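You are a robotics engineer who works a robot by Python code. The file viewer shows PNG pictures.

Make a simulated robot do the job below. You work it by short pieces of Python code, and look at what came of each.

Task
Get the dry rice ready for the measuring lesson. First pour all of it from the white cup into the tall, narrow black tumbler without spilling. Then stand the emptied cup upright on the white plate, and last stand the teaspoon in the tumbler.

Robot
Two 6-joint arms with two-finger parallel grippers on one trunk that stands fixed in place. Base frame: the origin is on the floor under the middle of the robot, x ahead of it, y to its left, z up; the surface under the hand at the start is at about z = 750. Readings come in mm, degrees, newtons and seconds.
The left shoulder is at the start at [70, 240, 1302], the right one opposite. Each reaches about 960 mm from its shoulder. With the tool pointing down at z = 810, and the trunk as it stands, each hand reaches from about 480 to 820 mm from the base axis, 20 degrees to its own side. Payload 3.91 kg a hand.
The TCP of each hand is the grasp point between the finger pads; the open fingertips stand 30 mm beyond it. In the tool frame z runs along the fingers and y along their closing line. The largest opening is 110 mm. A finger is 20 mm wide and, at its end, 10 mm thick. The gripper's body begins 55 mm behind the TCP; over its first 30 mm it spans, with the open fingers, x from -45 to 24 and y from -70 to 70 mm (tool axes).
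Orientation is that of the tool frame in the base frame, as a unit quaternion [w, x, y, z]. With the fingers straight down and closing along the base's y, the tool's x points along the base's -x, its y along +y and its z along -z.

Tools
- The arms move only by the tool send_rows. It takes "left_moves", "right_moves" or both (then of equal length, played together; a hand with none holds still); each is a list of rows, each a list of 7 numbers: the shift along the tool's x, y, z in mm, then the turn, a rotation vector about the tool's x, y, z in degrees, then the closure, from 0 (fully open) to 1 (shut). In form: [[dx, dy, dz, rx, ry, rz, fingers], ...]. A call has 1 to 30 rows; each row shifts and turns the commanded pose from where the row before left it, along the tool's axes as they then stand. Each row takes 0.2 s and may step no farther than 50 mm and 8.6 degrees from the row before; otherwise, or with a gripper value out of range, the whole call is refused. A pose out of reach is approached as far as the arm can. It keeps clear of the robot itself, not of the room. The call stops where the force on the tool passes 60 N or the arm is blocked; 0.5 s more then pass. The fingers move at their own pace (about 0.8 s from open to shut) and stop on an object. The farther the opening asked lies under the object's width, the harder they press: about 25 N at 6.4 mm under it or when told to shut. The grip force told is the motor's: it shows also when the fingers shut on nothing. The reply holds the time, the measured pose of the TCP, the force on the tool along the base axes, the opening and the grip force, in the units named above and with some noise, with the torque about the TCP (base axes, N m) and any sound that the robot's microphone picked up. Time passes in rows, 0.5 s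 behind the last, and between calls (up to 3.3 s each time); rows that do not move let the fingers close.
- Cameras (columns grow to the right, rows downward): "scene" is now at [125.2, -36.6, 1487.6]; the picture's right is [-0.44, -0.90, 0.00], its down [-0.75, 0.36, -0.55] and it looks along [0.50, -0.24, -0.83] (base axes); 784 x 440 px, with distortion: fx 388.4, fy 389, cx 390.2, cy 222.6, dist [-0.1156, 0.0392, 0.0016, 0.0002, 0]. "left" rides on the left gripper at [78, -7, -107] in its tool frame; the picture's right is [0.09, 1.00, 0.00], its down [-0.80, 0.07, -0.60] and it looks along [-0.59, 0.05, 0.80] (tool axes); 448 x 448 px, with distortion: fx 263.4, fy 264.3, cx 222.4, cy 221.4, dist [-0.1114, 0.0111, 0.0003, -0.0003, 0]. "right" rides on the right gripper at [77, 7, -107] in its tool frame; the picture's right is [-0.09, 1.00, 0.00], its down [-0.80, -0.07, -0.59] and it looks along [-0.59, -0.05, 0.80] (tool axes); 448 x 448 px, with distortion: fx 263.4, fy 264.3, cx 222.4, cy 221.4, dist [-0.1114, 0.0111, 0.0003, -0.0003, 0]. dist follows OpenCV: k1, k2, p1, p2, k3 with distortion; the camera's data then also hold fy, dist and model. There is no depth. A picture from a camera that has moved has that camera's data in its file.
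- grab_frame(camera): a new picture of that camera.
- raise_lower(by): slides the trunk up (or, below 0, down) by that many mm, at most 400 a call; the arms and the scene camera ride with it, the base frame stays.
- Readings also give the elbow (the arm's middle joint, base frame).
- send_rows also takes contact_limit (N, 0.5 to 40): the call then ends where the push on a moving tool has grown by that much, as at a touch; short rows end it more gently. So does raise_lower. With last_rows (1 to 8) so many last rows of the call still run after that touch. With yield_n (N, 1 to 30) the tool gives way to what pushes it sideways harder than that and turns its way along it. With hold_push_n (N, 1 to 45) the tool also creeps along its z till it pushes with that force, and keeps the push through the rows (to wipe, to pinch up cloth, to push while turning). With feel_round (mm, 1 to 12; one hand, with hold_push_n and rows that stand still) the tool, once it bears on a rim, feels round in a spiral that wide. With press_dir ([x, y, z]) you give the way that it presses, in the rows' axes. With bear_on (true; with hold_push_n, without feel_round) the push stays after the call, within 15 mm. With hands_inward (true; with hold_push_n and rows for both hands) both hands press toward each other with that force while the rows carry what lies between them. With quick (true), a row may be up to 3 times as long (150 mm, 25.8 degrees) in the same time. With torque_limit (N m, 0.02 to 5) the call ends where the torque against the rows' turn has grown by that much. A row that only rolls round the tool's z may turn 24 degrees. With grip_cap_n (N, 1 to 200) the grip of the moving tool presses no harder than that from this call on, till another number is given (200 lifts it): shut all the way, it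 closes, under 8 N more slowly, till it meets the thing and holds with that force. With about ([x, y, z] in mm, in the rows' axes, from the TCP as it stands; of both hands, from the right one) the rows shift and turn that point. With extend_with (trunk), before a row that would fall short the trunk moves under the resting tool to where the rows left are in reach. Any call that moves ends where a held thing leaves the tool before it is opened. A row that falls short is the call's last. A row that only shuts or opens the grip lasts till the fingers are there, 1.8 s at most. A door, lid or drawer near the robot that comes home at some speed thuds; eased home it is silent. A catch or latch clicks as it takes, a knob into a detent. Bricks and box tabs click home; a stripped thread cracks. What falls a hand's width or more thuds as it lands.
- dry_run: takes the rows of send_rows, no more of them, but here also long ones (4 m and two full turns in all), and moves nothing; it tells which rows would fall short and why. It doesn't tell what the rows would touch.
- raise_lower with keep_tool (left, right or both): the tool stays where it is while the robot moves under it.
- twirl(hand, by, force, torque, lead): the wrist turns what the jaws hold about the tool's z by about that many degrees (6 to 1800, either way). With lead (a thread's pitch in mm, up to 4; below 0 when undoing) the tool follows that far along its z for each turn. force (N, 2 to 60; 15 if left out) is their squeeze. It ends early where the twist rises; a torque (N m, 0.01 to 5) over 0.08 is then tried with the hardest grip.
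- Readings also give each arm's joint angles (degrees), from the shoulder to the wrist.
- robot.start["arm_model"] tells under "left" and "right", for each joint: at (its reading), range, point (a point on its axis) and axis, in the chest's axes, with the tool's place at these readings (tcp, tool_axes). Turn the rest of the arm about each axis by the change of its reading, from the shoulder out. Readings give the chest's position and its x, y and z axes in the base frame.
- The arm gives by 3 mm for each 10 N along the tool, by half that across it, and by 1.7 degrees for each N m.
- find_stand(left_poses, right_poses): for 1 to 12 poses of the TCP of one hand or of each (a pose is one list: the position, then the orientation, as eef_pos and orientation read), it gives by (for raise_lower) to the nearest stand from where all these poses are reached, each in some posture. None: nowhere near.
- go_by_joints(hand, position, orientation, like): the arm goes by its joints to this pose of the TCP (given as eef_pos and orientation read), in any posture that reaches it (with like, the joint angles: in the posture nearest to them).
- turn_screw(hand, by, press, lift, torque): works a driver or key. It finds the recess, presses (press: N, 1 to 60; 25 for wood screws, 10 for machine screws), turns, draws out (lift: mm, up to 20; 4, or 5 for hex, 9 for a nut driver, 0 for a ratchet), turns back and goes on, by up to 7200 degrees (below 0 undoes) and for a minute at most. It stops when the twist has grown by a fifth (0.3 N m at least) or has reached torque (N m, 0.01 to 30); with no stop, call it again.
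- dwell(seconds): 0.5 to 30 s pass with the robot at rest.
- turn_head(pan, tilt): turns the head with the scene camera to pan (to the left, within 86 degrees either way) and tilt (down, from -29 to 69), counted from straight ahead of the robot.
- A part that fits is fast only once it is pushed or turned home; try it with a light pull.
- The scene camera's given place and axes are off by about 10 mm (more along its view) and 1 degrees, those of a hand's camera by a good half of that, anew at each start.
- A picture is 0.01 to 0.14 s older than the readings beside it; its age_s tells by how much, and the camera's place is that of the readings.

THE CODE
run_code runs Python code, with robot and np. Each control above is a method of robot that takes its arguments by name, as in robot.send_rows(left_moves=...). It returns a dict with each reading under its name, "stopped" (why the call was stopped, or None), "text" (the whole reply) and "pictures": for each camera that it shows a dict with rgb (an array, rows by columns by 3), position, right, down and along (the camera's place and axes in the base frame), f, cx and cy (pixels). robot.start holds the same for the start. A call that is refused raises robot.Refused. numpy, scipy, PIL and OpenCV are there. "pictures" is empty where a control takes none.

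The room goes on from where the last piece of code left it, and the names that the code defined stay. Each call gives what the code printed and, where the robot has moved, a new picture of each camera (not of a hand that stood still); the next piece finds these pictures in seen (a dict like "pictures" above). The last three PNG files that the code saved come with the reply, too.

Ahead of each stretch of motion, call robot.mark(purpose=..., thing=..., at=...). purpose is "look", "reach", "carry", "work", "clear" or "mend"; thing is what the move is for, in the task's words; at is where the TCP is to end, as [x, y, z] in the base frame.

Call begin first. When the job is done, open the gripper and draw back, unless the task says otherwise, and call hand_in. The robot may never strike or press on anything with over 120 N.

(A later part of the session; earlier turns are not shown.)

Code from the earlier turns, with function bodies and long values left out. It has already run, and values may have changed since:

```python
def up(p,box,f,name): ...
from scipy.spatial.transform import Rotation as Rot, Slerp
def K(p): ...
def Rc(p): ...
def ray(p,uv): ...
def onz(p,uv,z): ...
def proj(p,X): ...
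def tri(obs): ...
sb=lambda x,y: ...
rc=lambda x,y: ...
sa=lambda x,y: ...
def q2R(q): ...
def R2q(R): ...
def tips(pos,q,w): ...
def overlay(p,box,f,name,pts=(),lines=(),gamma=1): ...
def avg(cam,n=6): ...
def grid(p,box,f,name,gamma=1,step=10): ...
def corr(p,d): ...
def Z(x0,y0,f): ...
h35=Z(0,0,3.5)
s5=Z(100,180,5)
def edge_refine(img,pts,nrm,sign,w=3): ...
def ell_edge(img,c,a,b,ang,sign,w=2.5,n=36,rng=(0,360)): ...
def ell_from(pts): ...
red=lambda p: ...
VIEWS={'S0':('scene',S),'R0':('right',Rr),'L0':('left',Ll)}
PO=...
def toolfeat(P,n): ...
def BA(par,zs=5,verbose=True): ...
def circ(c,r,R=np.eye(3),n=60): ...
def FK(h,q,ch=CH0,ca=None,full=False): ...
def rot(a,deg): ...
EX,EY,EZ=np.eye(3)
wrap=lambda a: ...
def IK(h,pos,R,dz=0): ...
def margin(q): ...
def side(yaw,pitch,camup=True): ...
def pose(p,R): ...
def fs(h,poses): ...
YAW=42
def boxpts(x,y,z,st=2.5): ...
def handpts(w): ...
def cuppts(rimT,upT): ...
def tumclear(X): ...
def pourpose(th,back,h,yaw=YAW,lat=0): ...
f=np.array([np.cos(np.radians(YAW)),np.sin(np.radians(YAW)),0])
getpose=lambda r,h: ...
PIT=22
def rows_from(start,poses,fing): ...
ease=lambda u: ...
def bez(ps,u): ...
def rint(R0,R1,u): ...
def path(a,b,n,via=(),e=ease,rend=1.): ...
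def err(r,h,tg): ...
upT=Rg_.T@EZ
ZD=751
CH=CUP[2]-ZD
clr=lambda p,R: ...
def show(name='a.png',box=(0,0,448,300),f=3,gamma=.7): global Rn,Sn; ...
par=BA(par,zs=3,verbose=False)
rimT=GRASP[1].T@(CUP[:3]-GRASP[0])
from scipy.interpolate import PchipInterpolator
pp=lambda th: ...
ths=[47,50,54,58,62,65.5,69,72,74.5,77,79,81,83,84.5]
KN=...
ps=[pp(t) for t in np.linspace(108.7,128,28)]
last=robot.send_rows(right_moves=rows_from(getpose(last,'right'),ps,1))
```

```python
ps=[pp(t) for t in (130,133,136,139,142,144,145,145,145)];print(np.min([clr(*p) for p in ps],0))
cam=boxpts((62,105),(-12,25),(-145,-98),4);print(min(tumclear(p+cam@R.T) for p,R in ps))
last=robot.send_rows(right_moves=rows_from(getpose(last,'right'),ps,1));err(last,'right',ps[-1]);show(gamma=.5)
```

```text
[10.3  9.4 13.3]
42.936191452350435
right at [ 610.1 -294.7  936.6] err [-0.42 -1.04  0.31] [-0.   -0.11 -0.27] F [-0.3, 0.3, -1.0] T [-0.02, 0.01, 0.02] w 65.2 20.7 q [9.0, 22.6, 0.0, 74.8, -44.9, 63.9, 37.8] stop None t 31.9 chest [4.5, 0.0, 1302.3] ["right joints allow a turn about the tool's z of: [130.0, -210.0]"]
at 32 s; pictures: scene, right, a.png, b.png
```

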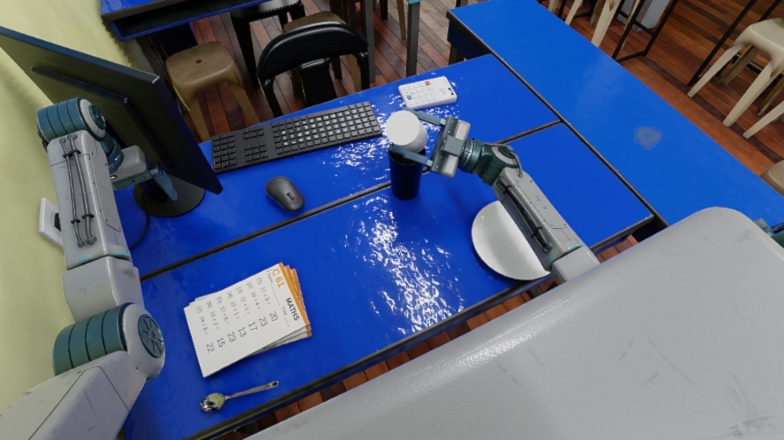

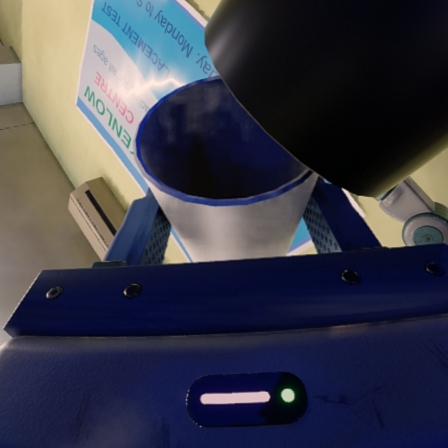

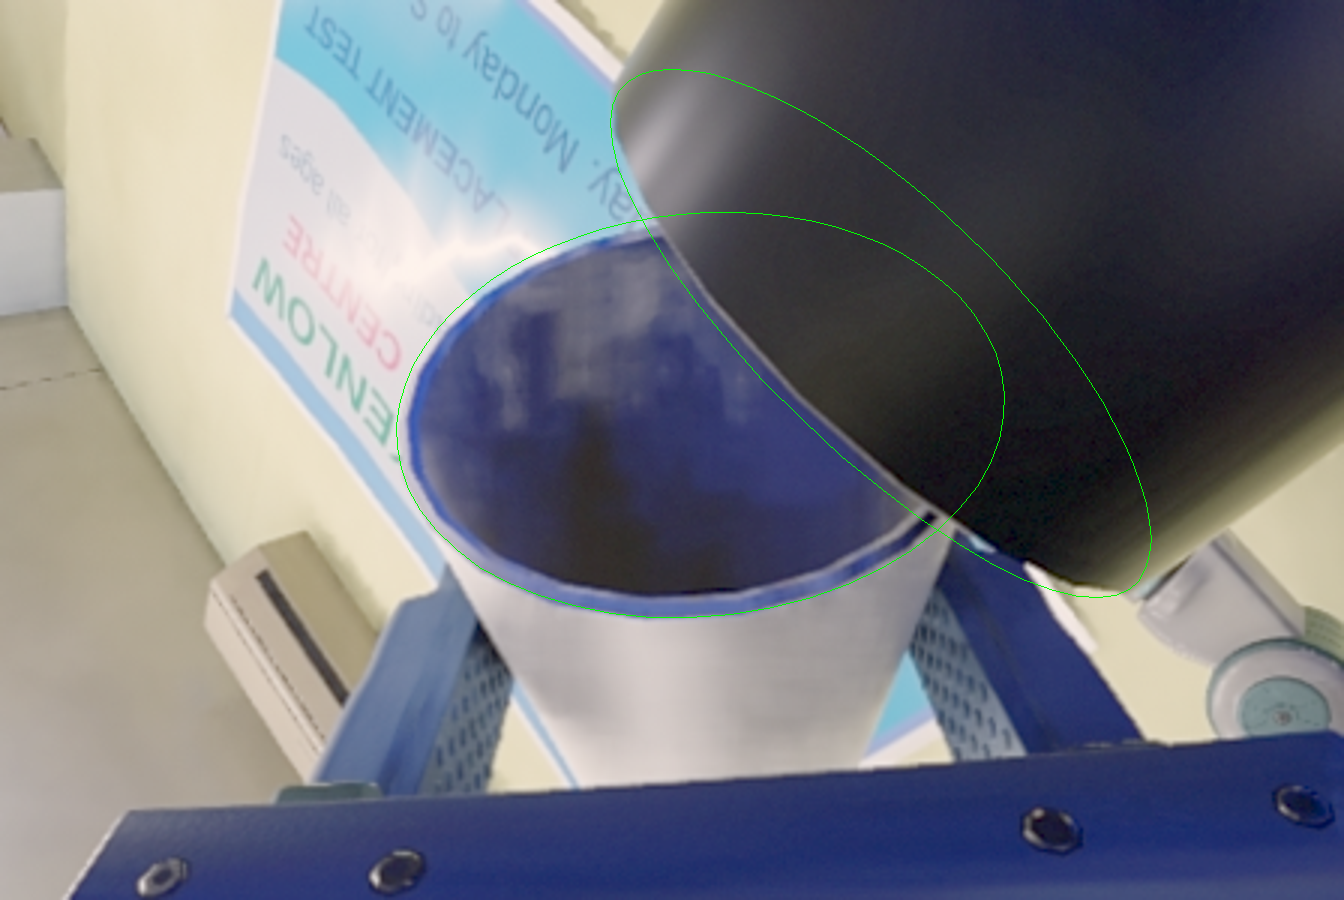

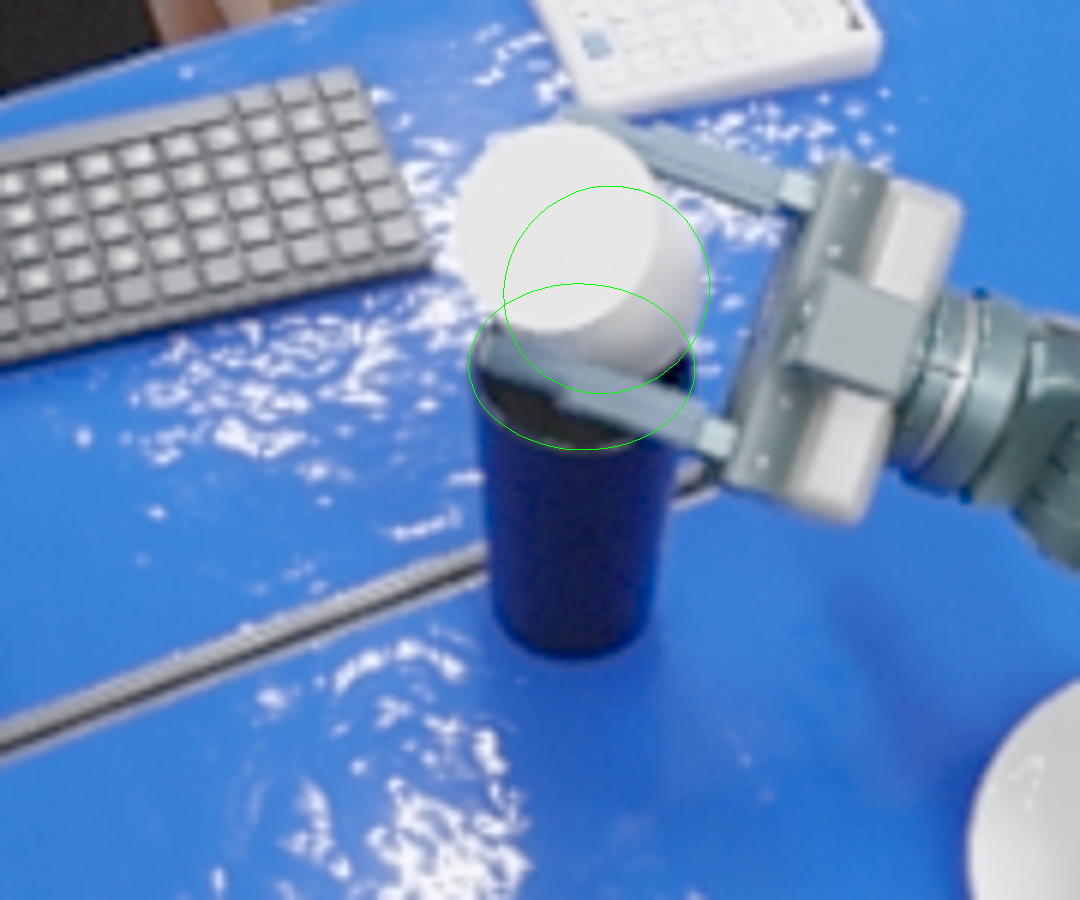

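```python
PL=par['plate'].copy();print(PL)
cur=getpose(last,'right')
Rp=side(YAW,PIT);Rp=Rot.align_vectors([EZ],[Rp@upT])[0].as_matrix()@Rp
Pp=np.array([PL[0],PL[1],ZD+6+CH])-Rp@rimT
tg=(Pp+EZ*28,Rp)
def trap(u,a=.2):
    v=1/(1-a);u=min(max(u,0),1)
    return v*u*u/(2*a) if u<a else (1-v*(1-u)**2/(2*a) if u>1-a else v*(u-a/2))
n=25;ps=[]
for u in np.arange(1,n+1)/n:
    ps.append((bez([cur[0],cur[0]+[-15,15,85],[480,-350,960],tg[0]+EZ*90,tg[0]],trap(u,.25)),rint(cur[1],tg[1],trap(u/.88,.15))))
def qs_along(h,ps,q0,dz=0):
    out=[];q=np.array(q0)
    for p,R in ps:
        c=IK(h,p,R,dz);q=min(c,key=lambda x:np.abs(x-q).sum());out.append(q)
    return np.array(out)
print([clr(*p) for p in ps[:12]]);print(qs_along('right',ps,last['right_joint angles'])[::3].round())
rows=rows_from(cur,ps,1);d=robot.dry_run(right_moves=rows)['text'];print(d)
if d.startswith('every') and np.min([clr(*p) for p in ps])>8:
    robot.mark(purpose='carry',thing='emptied white cup to the white plate',at=[float(v) for v in Pp])
    last=robot.send_rows(right_moves=rows);err(last,'right',tg);show(gamma=1.3)
    overlay(corr(Sn,par['scene']),(440,160,660,300),6,'b.png',lines=[circ(PL[:3],PL[3])],gamma=1.5)
```

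```text
[ 392.12 -445.93  771.19   99.91]
[[11.2, 14.1, 14.3], [14.7, 15.7, 15.1], [20.3, 18.7, 16.4], [27.1, 23.7, 18.8], [34.4, 30.7, 25.7], [41.6, 38.2, 37.6], [48.4, 44.0, 52.6], [55.1, 47.3, 69.2], [62.4, 52.8, 87.2], [68.8, 56.1, 106.4], [76.4, 64.5, 126.7], [86.2, 77.7, 147.6]]
[[   9.   23.    0.   75.  -45.   64.   37.]
 [   9.   25.    0.   79.  -50.   65.   28.]
 [   6.   31.    0.   87.  -55.   65.   14.]
 [  -1.   40.    0.   94.  -55.   61.   -5.]
 [ -13.   51.    0.   99.  -49.   52.  -31.]
 [ -28.   62.    0.  102.  -35.   41.  -67.]
 [ -38.   65.    0.  101.  -21.   33. -106.]
 [ -37.   59.    0.   97.  -24.   33. -118.]
 [ -35.   56.    0.   95.  -29.   35. -116.]]
every row is in reach
right at [ 385.2 -452.3  828.8] err [0.8  0.25 1.5 ] [ 0.03  0.45 -0.11] F [1.1, 0.0, -1.2] T [0.01, -0.05, -0.02] w 65.2 20.9 q [-35.4, 56.2, 0.0, 95.4, -28.8, 34.0, -115.0] stop None t 37.3 chest [2.5, -2.2, 1302.2] ["right joints allow a turn about the tool's z of: [280.0, -50.0]"]
at 37 s; pictures: scene, right, a.png, b.png
```

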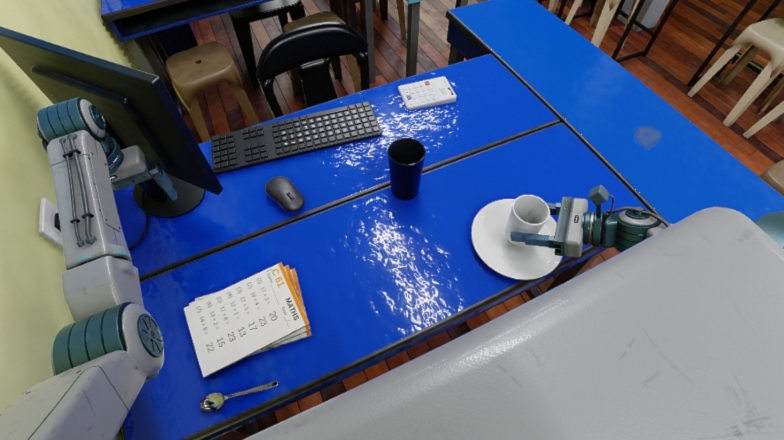

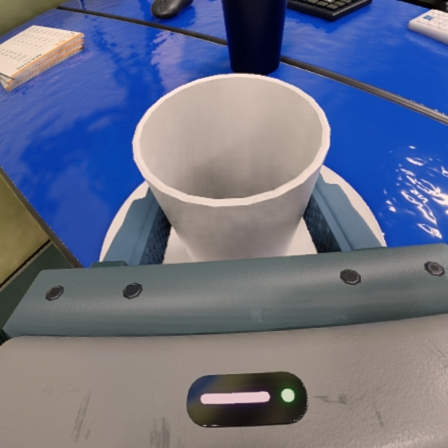

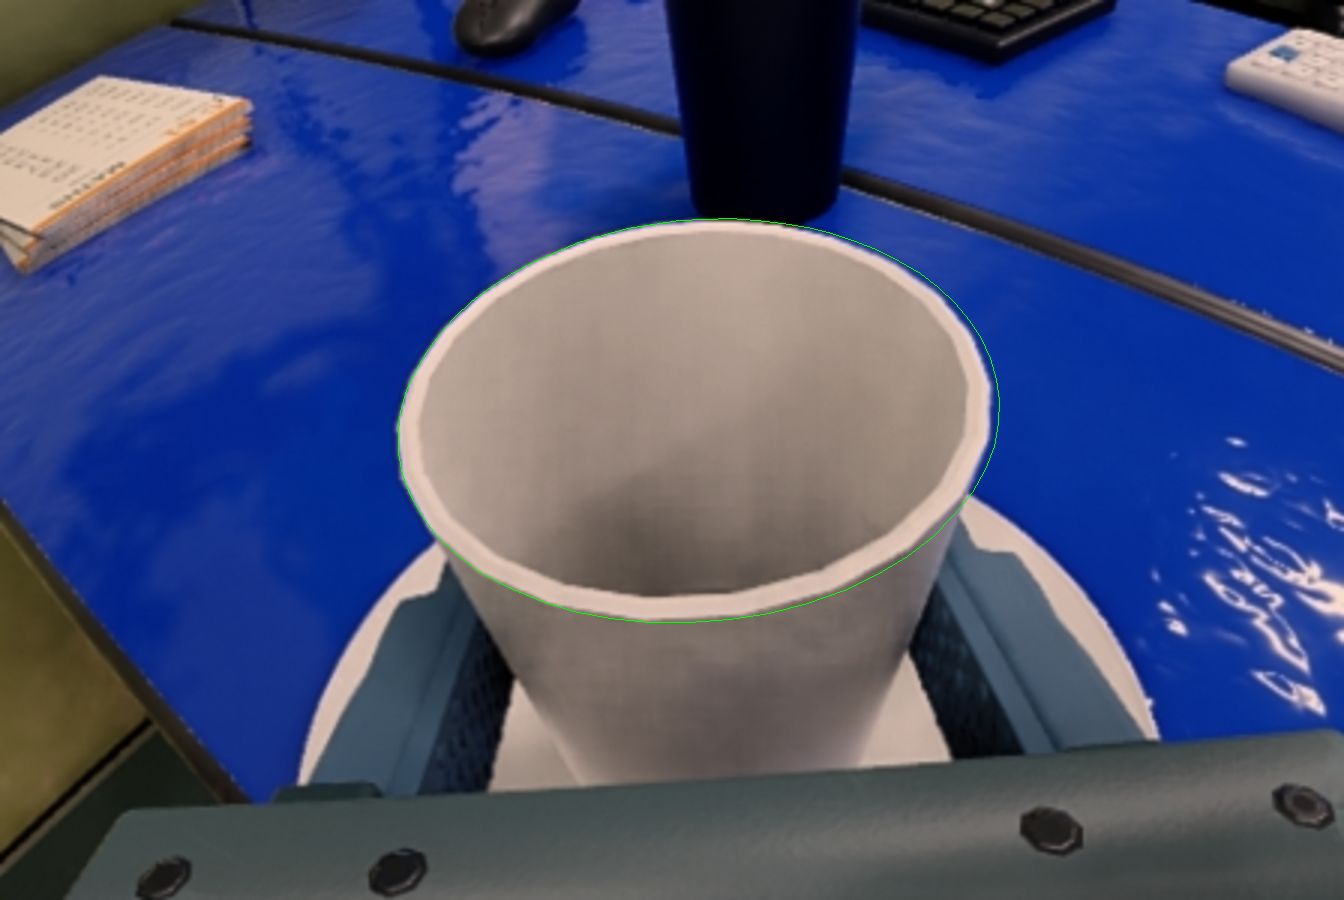

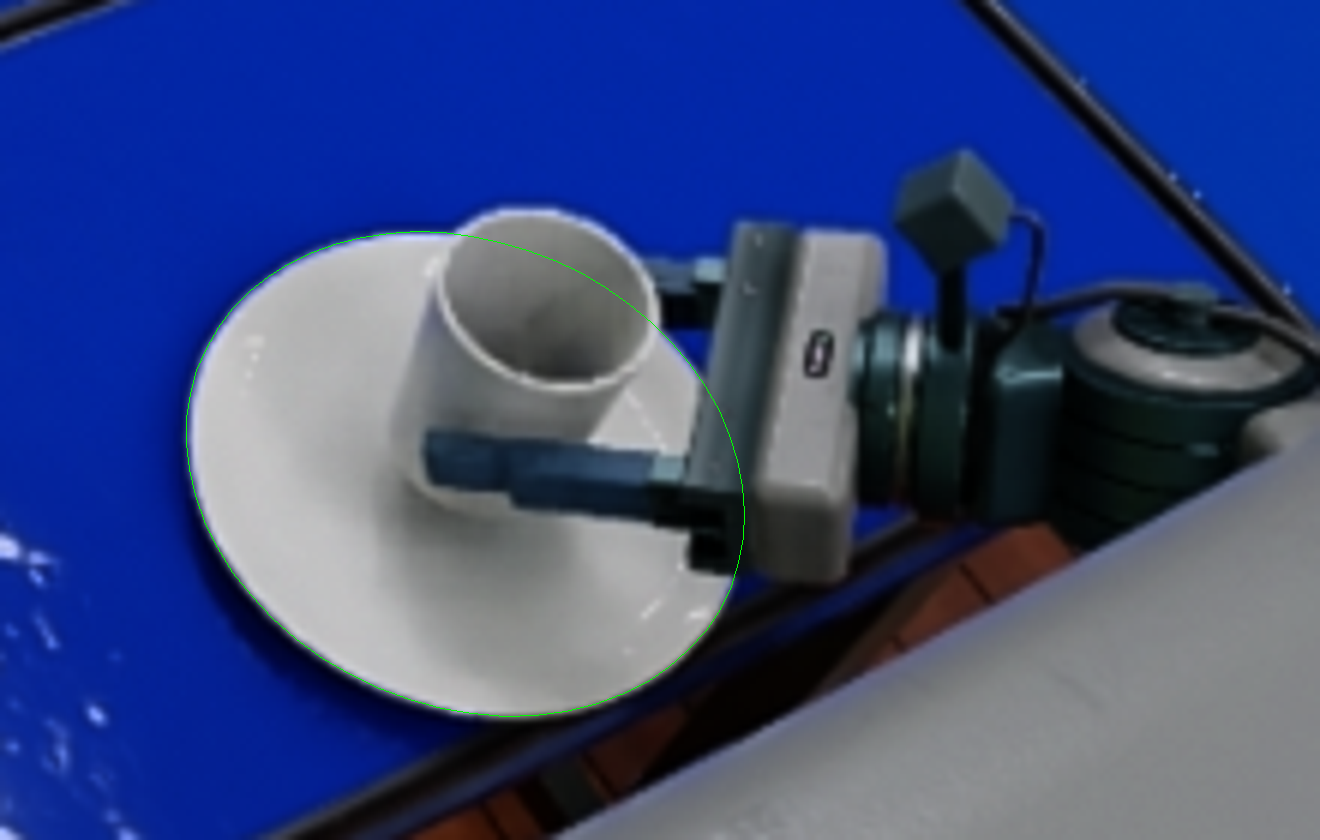

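```python
cur=getpose(last,'right')
zs=[6,13,19,22,25,27,29,31,33,35]
ps=[(np.array([Pp[0],Pp[1],cur[0][2]-z]),Rp) for z in zs]
last=robot.send_rows(right_moves=rows_from(cur,ps,1),contact_limit=3);err(last,'right',(Pp,Rp))
```

```text
right at [ 383.6 -453.7  800.1] err [-0.8  -1.15  0.8 ] [ 0.18 -0.37 -0.09] F [-0.2, 0.0, -0.4] T [-0.01, 0.01, -0.01] w 65.2 21.5 q [-31.8, 50.6, 0.0, 90.5, -34.8, 38.2, -114.2] stop stopped in row 9 (right hand): the force on the tool changed by as much as was asked; the commanded pose now lies on the row's line, as far along as the tool got t 39.8 chest [2.5, -2.3, 1302.1] ["right joints allow a turn about the tool's z of: [280.0, -60.0]", "stopped in row 9 (right hand): the force on the tool changed by as much as was asked; the commanded pose now lies on the row's line, as far along as the tool got"]
at 40 s; pictures: scene, right
```

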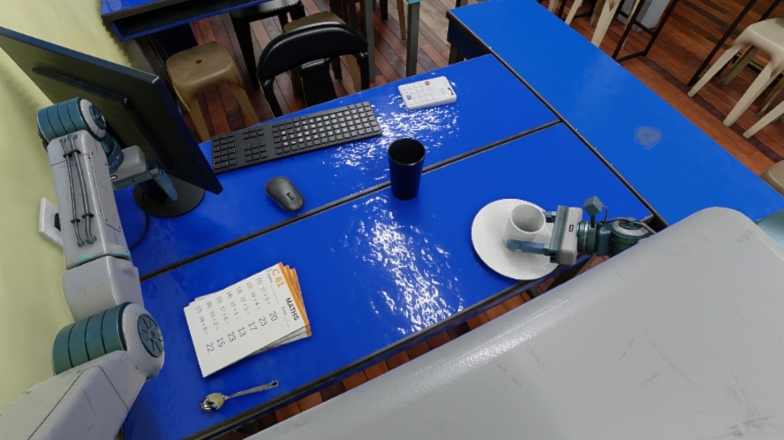

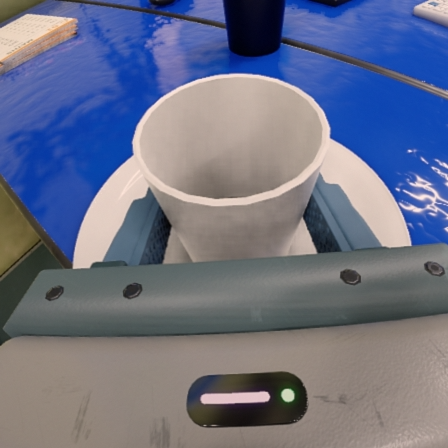

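```python
cur=getpose(last,'right')
tg=(cur[0]+EZ*115-f*22,cur[1])
robot.mark(purpose='clear',thing='white cup',at=[float(v) for v in tg[0]])
ps=path(cur,tg,7,via=[cur[0]+EZ*35-f*22])
last=robot.send_rows(right_moves=[[0,0,0,0,0,0,0.1]]+rows_from(cur,ps,0.1));err(last,'right',tg)
Rn=avg('right',3);Sn=avg('scene',3);S5=Sn
overlay(Rn,(100,120,350,300),5,'a.png',gamma=1.3)
Sc=corr(Sn,par['scene'])
sp=onz(Sc,[s5(500,1135),s5(625,1090),s5(760,1052),s5(892,1015)],ZD+5);print(sp)
for y in(175,190):
  for pitch in(85,80,75,70,65):
    R=side(-96,pitch,False);p=np.array([339,y,754])-R[:,2]*27
    print(y,pitch,fs('left',[(p,R)])['text'],fs('left',[(p+EZ*70,R)])['text'],[q.round() for q in IK('left',p,R) if margin(q)>0],[q.round() for q in IK('left',p+EZ*70,R) if margin(q)>-10])
overlay(Sn,(185,360,295,425),10,'b.png')
```

```text
right at [ 369.5 -467.   894.6] err [  2.25   1.42 -20.5 ] [-0.05  0.29  0.37] F [1.2, 0.1, -0.7] T [0.05, 0.01, 0.03] w 99.1 0.0 q [-62.2, 88.4, 0.0, 103.6, 42.0, 38.8, -167.8] stop None t 42.6 chest [2.6, -2.3, 1302.3] ["right hand out of reach, approached as far as the arm can: row 7 (row 7: the arm can't take that pose from this posture; short by 11.0 mm and 0.0 degrees)", "right joints allow a turn about the tool's z of: [340.0, -10.0]"]
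[[343.3  248.28 756.  ]
 [340.26 202.67 756.  ]
 [333.32 153.99 756.  ]
 [326.31 106.25 756.  ]]
175 85 by: 0.0 by: 100.0 [array([ -15.,  -10.,    0.,  119.,   -5., -104., -100.])] [array([ -12.,  -13.,    0.,  128.,   -9., -116., -102.]), array([-12., -13.,   0., 128., 171., 116.,  78.])]
175 80 by: 0.0 by: 100.0 [array([ -14.,   -6.,    0.,  119.,    4., -105.,  -96.])] [array([ -11.,   -8.,    0.,  128.,    3., -118.,  -96.])]
175 75 by: 0.0 by: 100.0 [array([ -14.,   -2.,    0.,  118.,   13., -105.,  -93.])] [array([ -11.,   -3.,    0.,  127.,   14., -117.,  -90.]), array([ -11.,   -3.,    0.,  127., -166.,  117.,   90.])]
175 70 by: 0.0 by: 0.0 [array([ -14.,    2.,    0.,  117.,   22., -104.,  -90.]), array([ -14.,    2.,    0.,  117., -158.,  104.,   90.])] [array([ -11.,    2.,    0.,  126.,   25., -115.,  -85.]), array([ -11.,    2.,    0.,  126., -155.,  115.,   95.])]
175 65 by: 0.0 by: 0.0 [array([ -14.,    6.,    0.,  116.,   31., -102.,  -88.]), array([ -14.,    6.,    0.,  116., -149.,  102.,   92.])] [array([ -11.,    7.,    0.,  125.,   34., -112.,  -81.]), array([ -11.,    7.,    0.,  125., -146.,  112.,   99.])]
190 85 by: 0.0 by: 100.0 [array([ -15.,   -7.,    0.,  119.,   -2., -105.,  -98.])] [array([ -11.,   -9.,    0.,  128.,   -4., -117., -100.])]
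190 80 by: 0.0 by: 100.0 [array([ -14.,   -3.,    0.,  119.,    7., -105.,  -95.])] [array([ -11.,   -3.,    0.,  128.,    7., -118.,  -93.]), array([ -11.,   -3.,    0.,  128., -173.,  118.,   87.])]
190 75 by: 0.0 by: 100.0 [array([ -14.,    1.,    0.,  118.,   17., -105.,  -92.]), array([ -14.,    1.,    0.,  118., -163.,  105.,   88.])] [array([ -11.,    2.,    0.,  127.,   18., -116.,  -88.]), array([ -11.,    2.,    0.,  127., -162.,  116.,   92.])]
190 70 by: 0.0 by: 0.0 [array([ -14.,    5.,    0.,  117.,   26., -103.,  -89.]), array([ -14.,    5.,    0.,  117., -154.,  103.,   91.])] [array([ -11.,    6.,    0.,  126.,   29., -114.,  -83.]), array([ -11.,    6.,    0.,  126., -151.,  114.,   97.])]
190 65 by: 0.0 by: 0.0 [array([ -14.,    9.,    0.,  115.,   34., -101.,  -87.]), array([ -14.,    9.,    0.,  115., -146.,  101.,   93.])] [array([ -12.,   11.,    0.,  125.,   38., -110.,  -80.]), array([ -12.,   11.,    0.,  125., -142.,  110.,  100.])]
at 43 s; pictures: scene, right, a.png, b.png
```

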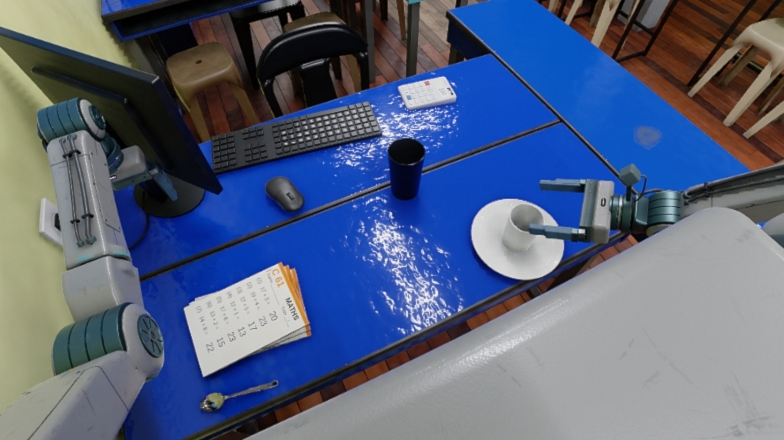

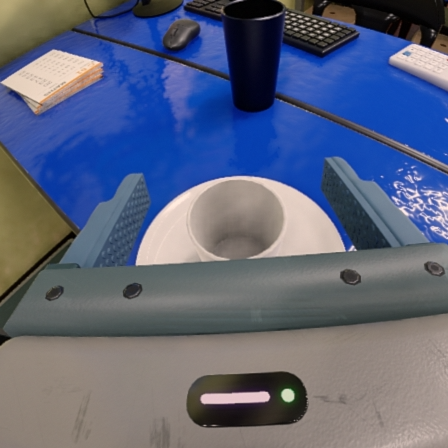

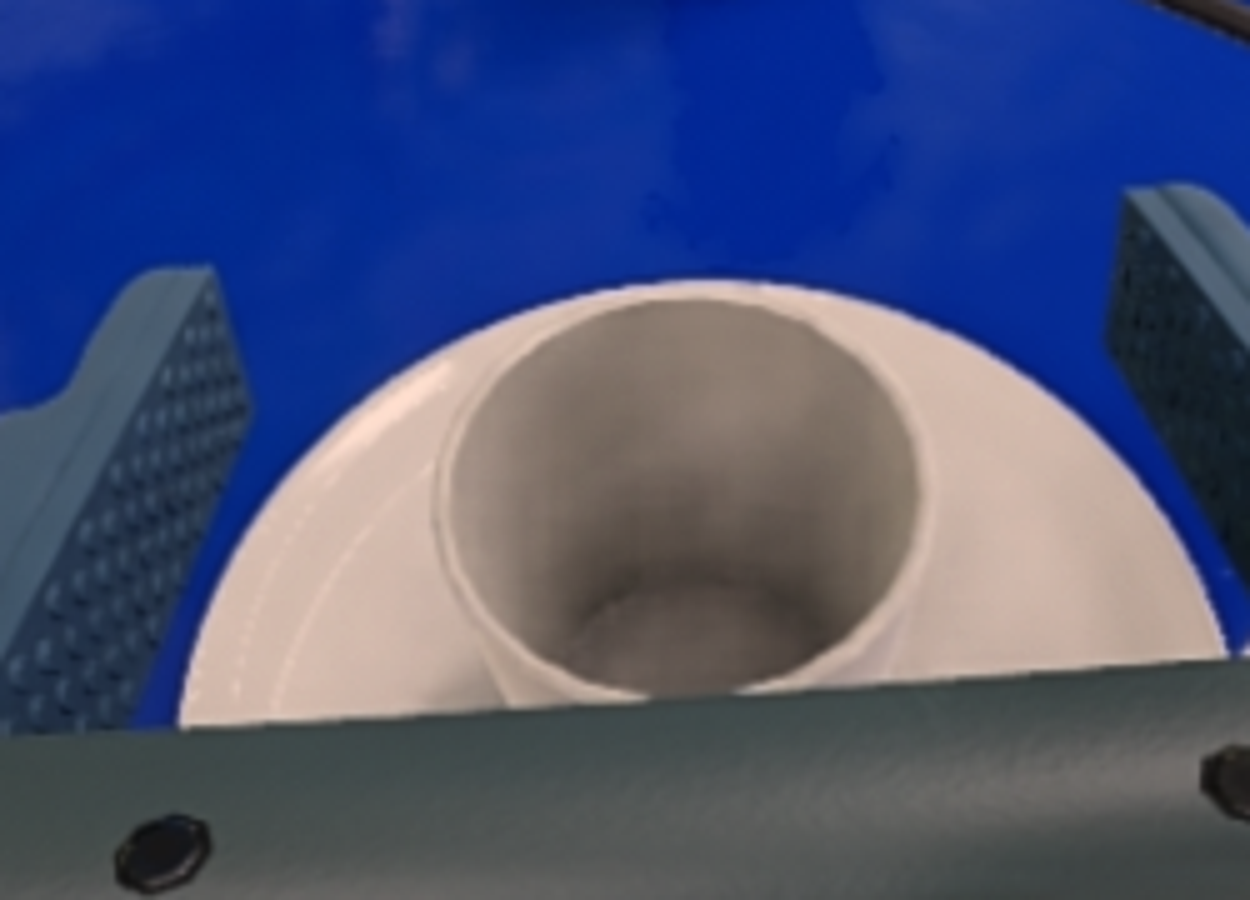

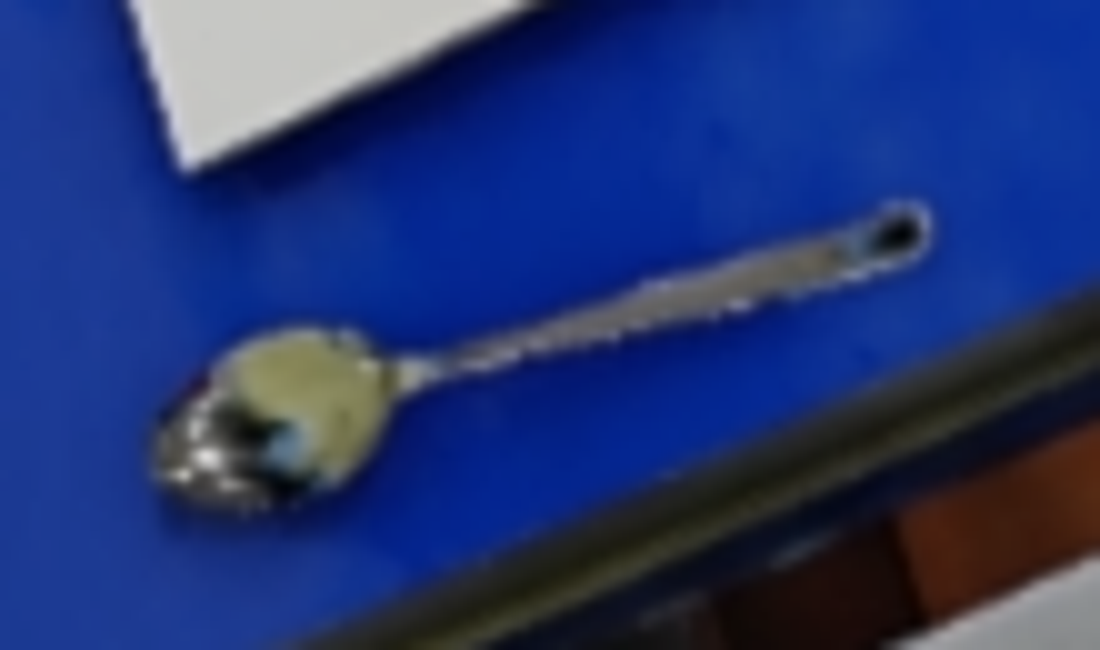

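```python
curL=getpose(last,'left')
SY=-98;SP=72
Rs=side(SY,SP,False);G=np.array([337,181,755.]);Ps=G-Rs[:,2]*27
tg=(Ps+EZ*45,Rs)
n=19;ps=[]
for u in np.arange(1,n+1)/n:
    w=trap(u,.25)
    ps.append((bez([curL[0],[560,225,880],[380,195,870],tg[0]],w),rot(-EY,16*np.sin(np.pi*w))@rint(curL[1],Rs,trap((u-.12)/.88,.2))))
print(np.c_[[p for p,_ in ps],qs_along('left',ps,last['left_joint angles'])].round())
rows=rows_from(curL,ps,np.linspace(0,.64,n));print(max(np.linalg.norm(r_[3:6]) for r_ in rows),max(np.linalg.norm(r_[:3]) for r_ in rows))
d=robot.dry_run(left_moves=rows)['text'];print(d)
```

```text
[[ 721.  239.  903.   44.   -0.    0.   62.   -0. -105.    0.]
 [ 710.  238.  902.   41.   -0.    0.   66.   -0. -106.    0.]
 [ 692.  236.  899.   37.   -0.    0.   73.   -1. -107.   -0.]
 [ 666.  234.  896.   32.   -1.    0.   81.   -0. -107.   -3.]
 [ 633.  230.  892.   26.   -1.    0.   90.    0. -106.   -8.]
 [ 599.  226.  887.   20.   -1.    0.   98.    2. -105.  -14.]
 [ 565.  222.  883.   14.   -1.    0.  105.    3. -103.  -21.]
 [ 532.  217.  879.    9.   -1.    0.  111.    4. -102.  -29.]
 [ 501.  213.  875.    4.   -1.    0.  116.    6. -101.  -36.]
 [ 471.  209.  870.   -1.   -1.    0.  120.    8. -100.  -43.]
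 [ 443.  205.  865.   -5.   -1.    0.  123.    9. -100.  -50.]
 [ 417.  201.  860.   -8.   -0.    0.  125.   11. -101.  -56.]
 [ 394.  198.  854.  -10.   -0.    0.  126.   13. -103.  -63.]
 [ 374.  195.  847.  -12.    0.    0.  127.   15. -105.  -69.]
 [ 359.  192.  840.  -13.    1.    0.  126.   17. -107.  -75.]
 [ 348.  191.  834.  -13.    1.    0.  125.   19. -109.  -81.]
 [ 342.  190.  830.  -13.    2.    0.  124.   20. -111.  -86.]
 [ 339.  189.  827.  -12.    2.    0.  124.   21. -112.  -89.]
 [ 338.  189.  826.  -12.    2.    0.  123.   21. -112.  -90.]]
8.002306296016608 35.06172799421764
every row is in reach
at 43 s; pictures: scene
```

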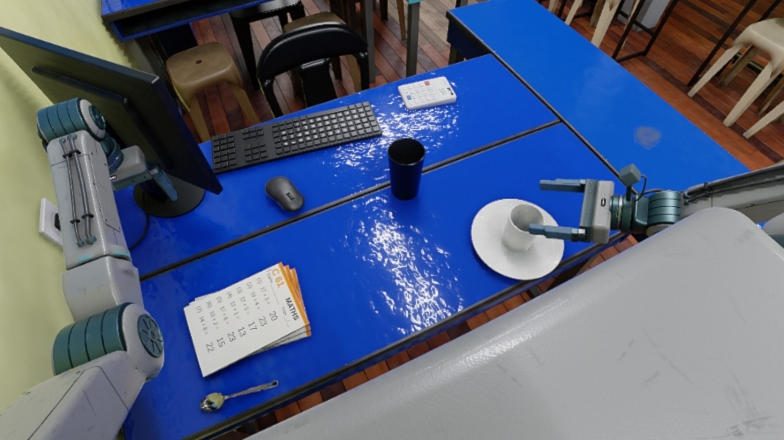

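```python
robot.mark(purpose='reach',thing='teaspoon',at=[float(v) for v in Ps])
last=robot.send_rows(left_moves=rows);err(last,'left',tg)
L6=avg('left',3);S6=avg('scene',3);poseL6=getpose(last,'left')
overlay(corr(L6,par['left']),(0,0,448,300),3.5,'a.png',pts=list(sp)+[par['papA'],par['spend']],gamma=.8)
overlay(corr(S6,par['scene']),(60,280,330,440),5,'b.png',pts=list(tips(last['left_eef_pos'],last['left_orientation'],last['left_gripper_width']))+[par['papA']],gamma=.8)
```

```text
left at [338.  188.8 826.6] err [-0.16 -0.46  0.92] [ 0.14 -0.    0.28] F [0.4, 0.6, 0.8] T [-0.01, 0.03, -0.01] w 40.1 0.0 q [-12.5, 2.0, 0.0, 123.4, 21.3, -111.9, -89.5] stop None t 47.5 chest [1.0, -2.5, 1301.2] ["left joints allow a turn about the tool's z of: [80.0, -260.0]"]
at 48 s; pictures: scene, left, a.png, b.png
```

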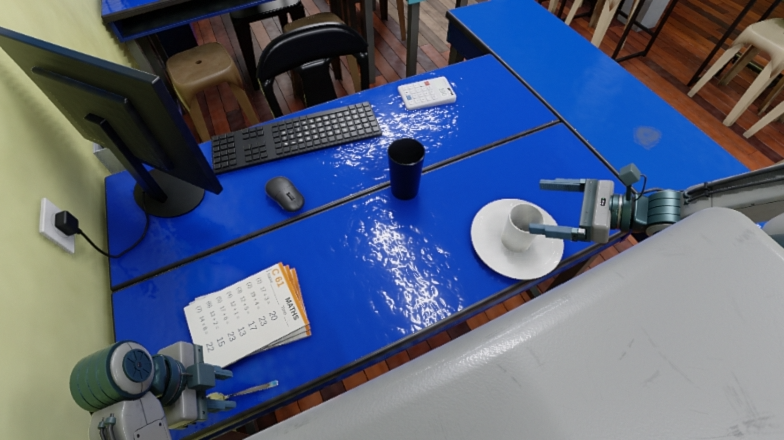

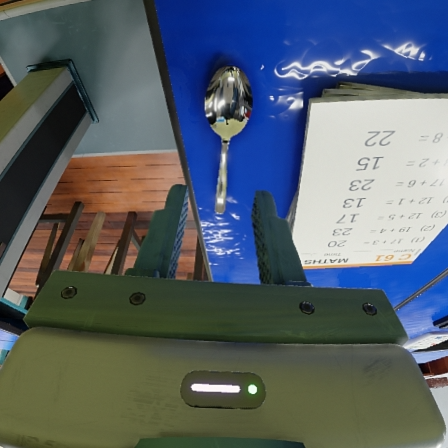

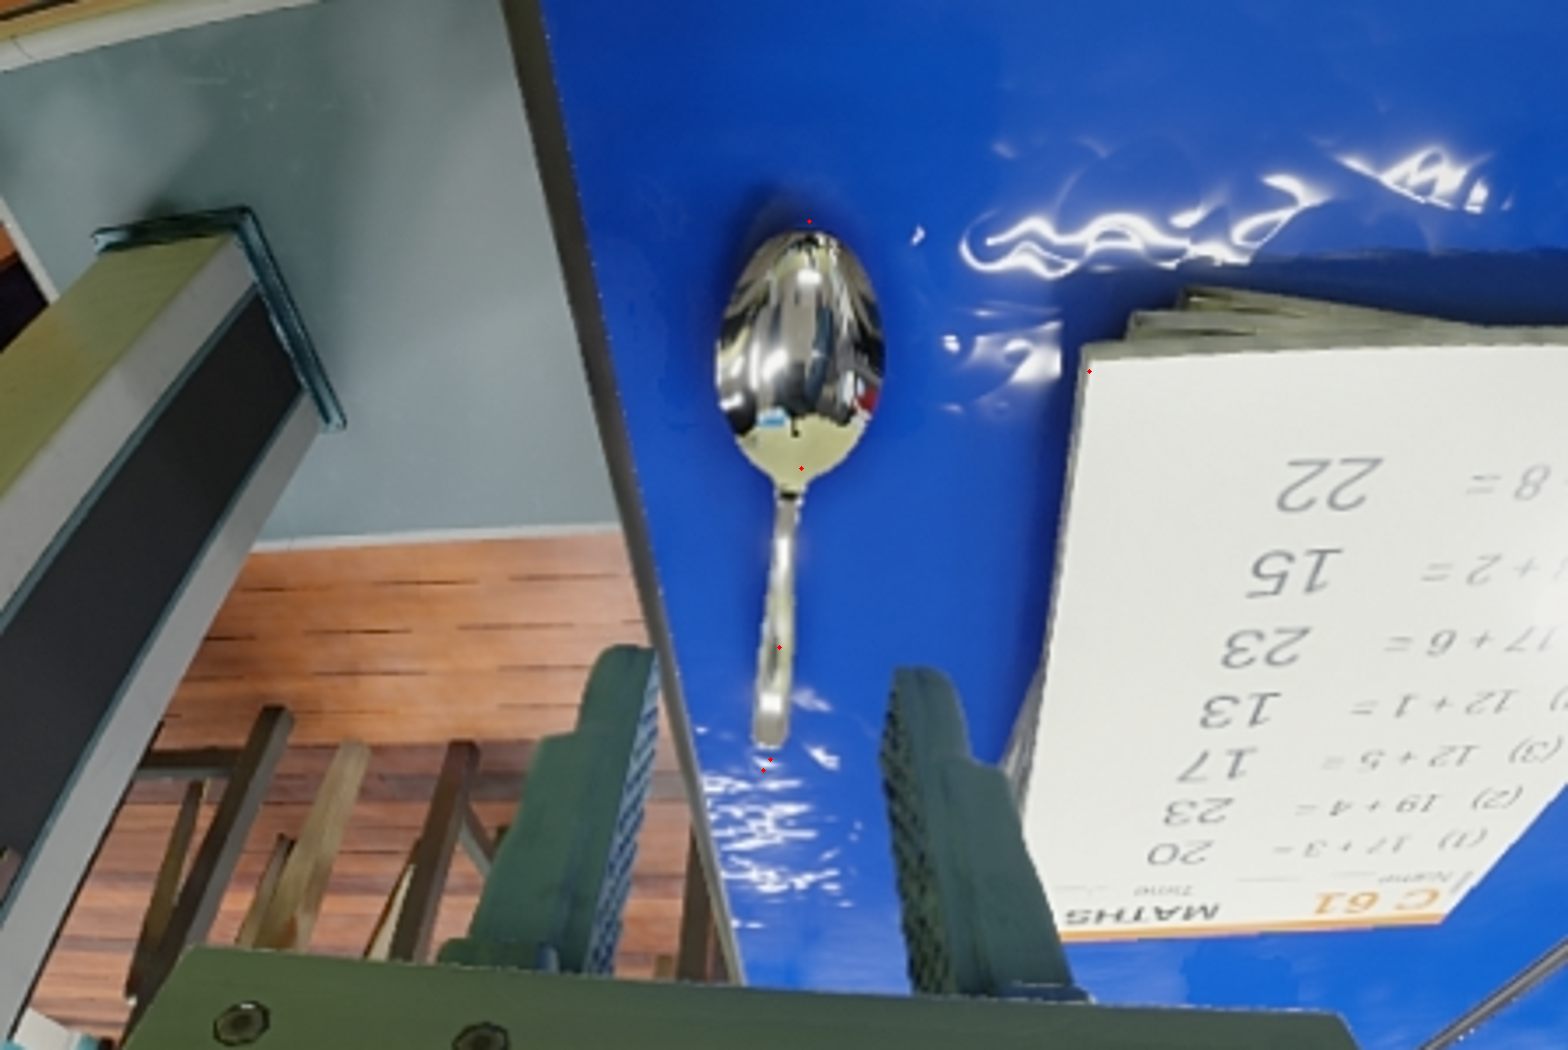

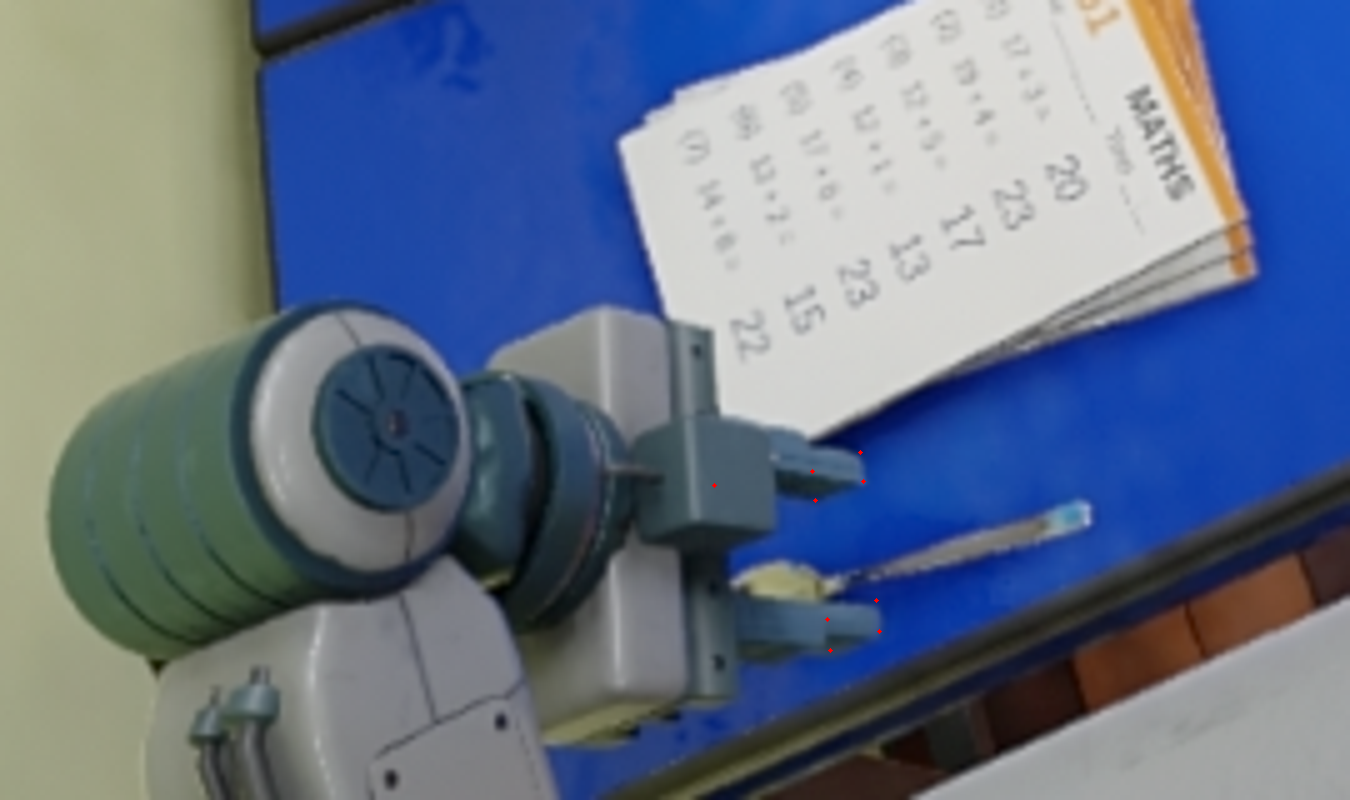

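```python
VIEWS['L6']=('left',L6);VIEWS['S6']=('scene',S6);VIEWS['S5']=('scene',S5)
s10=Z(185,360,10);s56=Z(60,280,5)
PO['papA'].append(('L6',h35(1086,361),.7));PO['papC'].append(('L6',h35(1015,943),2));PO['pap1'].append(('L6',h35(1441,921),.7))
PO['spend'].append(('L6',h35(768,749),.7));PO['cornL'].append(('S6',s56(259,68),.7))
PO['sptip']=[('S5',s10(150,465),.7),('L6',h35(808,228),.7)]
PO['spneck']=[('S5',s10(402,381),1),('L6',h35(791,480),1)]
par=BA(par,zs=2,verbose=False)
for k in('left','scene','zd','sptip','spneck','spend','papA','tum'): print(k,par[k])
Lc=corr(L6,par['left'])
for z in(753,757,761): print(z,onz(Lc,[h35(789,500),h35(783,560),h35(778,620),h35(772,700)],z).round(1).tolist())
print('widths',[np.linalg.norm(np.diff(onz(Lc,[h35(*a),h35(*b)],757),axis=0)).round(1) for a,b in(((714,360),(886,368)),((777,500),(802,502)),((769,570),(795,572)),((757,690),(791,692)))])
```

```text
left [ -0.09  -5.94 -10.06  -0.08  -0.23   0.23]
scene [-7.81  9.01  5.5  -0.7  -0.87 -0.47]
zd [749.84]
sptip [343.35 247.63 757.98]
spneck [338.63 201.68 759.08]
spend [327.98 108.43 751.51]
papA [387.42 229.22 766.51]
tum [ 623.98 -292.21  880.21   39.67]
753 [[337.6, 192.4, 753.0], [335.6, 176.8, 753.0], [333.5, 159.0, 753.0], [330.3, 131.0, 753.0]]
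757 [[337.9, 195.5, 757.0], [335.9, 180.3, 757.0], [333.8, 163.0, 757.0], [330.8, 135.7, 757.0]]
761 [[338.1, 198.6, 761.0], [336.2, 183.7, 761.0], [334.2, 166.9, 761.0], [331.2, 140.4, 761.0]]
widths [np.float64(29.6), np.float64(4.9), np.float64(5.5), np.float64(8.3)]
at 48 s; pictures: none, as the robot has not moved
```

```python
SY=-96.4;SP=78
Rs=side(SY,SP,False);Ps=np.array([336.1,180.5,753.1])-Rs[:,2]*30;print(Ps)
curL=getpose(last,'left')
ps=path(curL,(Ps,Rs),9,e=lambda u:1-(1-u)**1.3,rend=.7)
rows=rows_from(curL,ps,np.minimum(.76,np.linspace(.68,.86,9)));d=robot.dry_run(left_moves=rows)['text'];print(d)
robot.mark(purpose='reach',thing='teaspoon',at=[float(v) for v in Ps])
last=robot.send_rows(left_moves=rows,contact_limit=3);err(last,'left',(Ps,Rs))
L7=avg('left',3)
overlay(corr(L7,par['left']),(120,30,330,290),4.5,'a.png',pts=[par['sptip'],par['spneck'],par['spend']],gamma=.8)
```

```text
[336.8  186.7  782.44]
every row is in reach
left at [335.  187.  782.1] err [-1.8   0.3  -0.34] [-0.77 -0.1  -0.43] F [-0.5, -0.8, -0.3] T [0.02, -0.03, -0.02] w 25.9 0.0 q [-14.9, -2.2, 0.0, 118.8, 10.8, -105.0, -94.6] stop None t 50.3 chest [1.0, -2.6, 1301.2] ["left joints allow a turn about the tool's z of: [70.0, -260.0]"]
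at 50 s; pictures: scene, left, a.png
```

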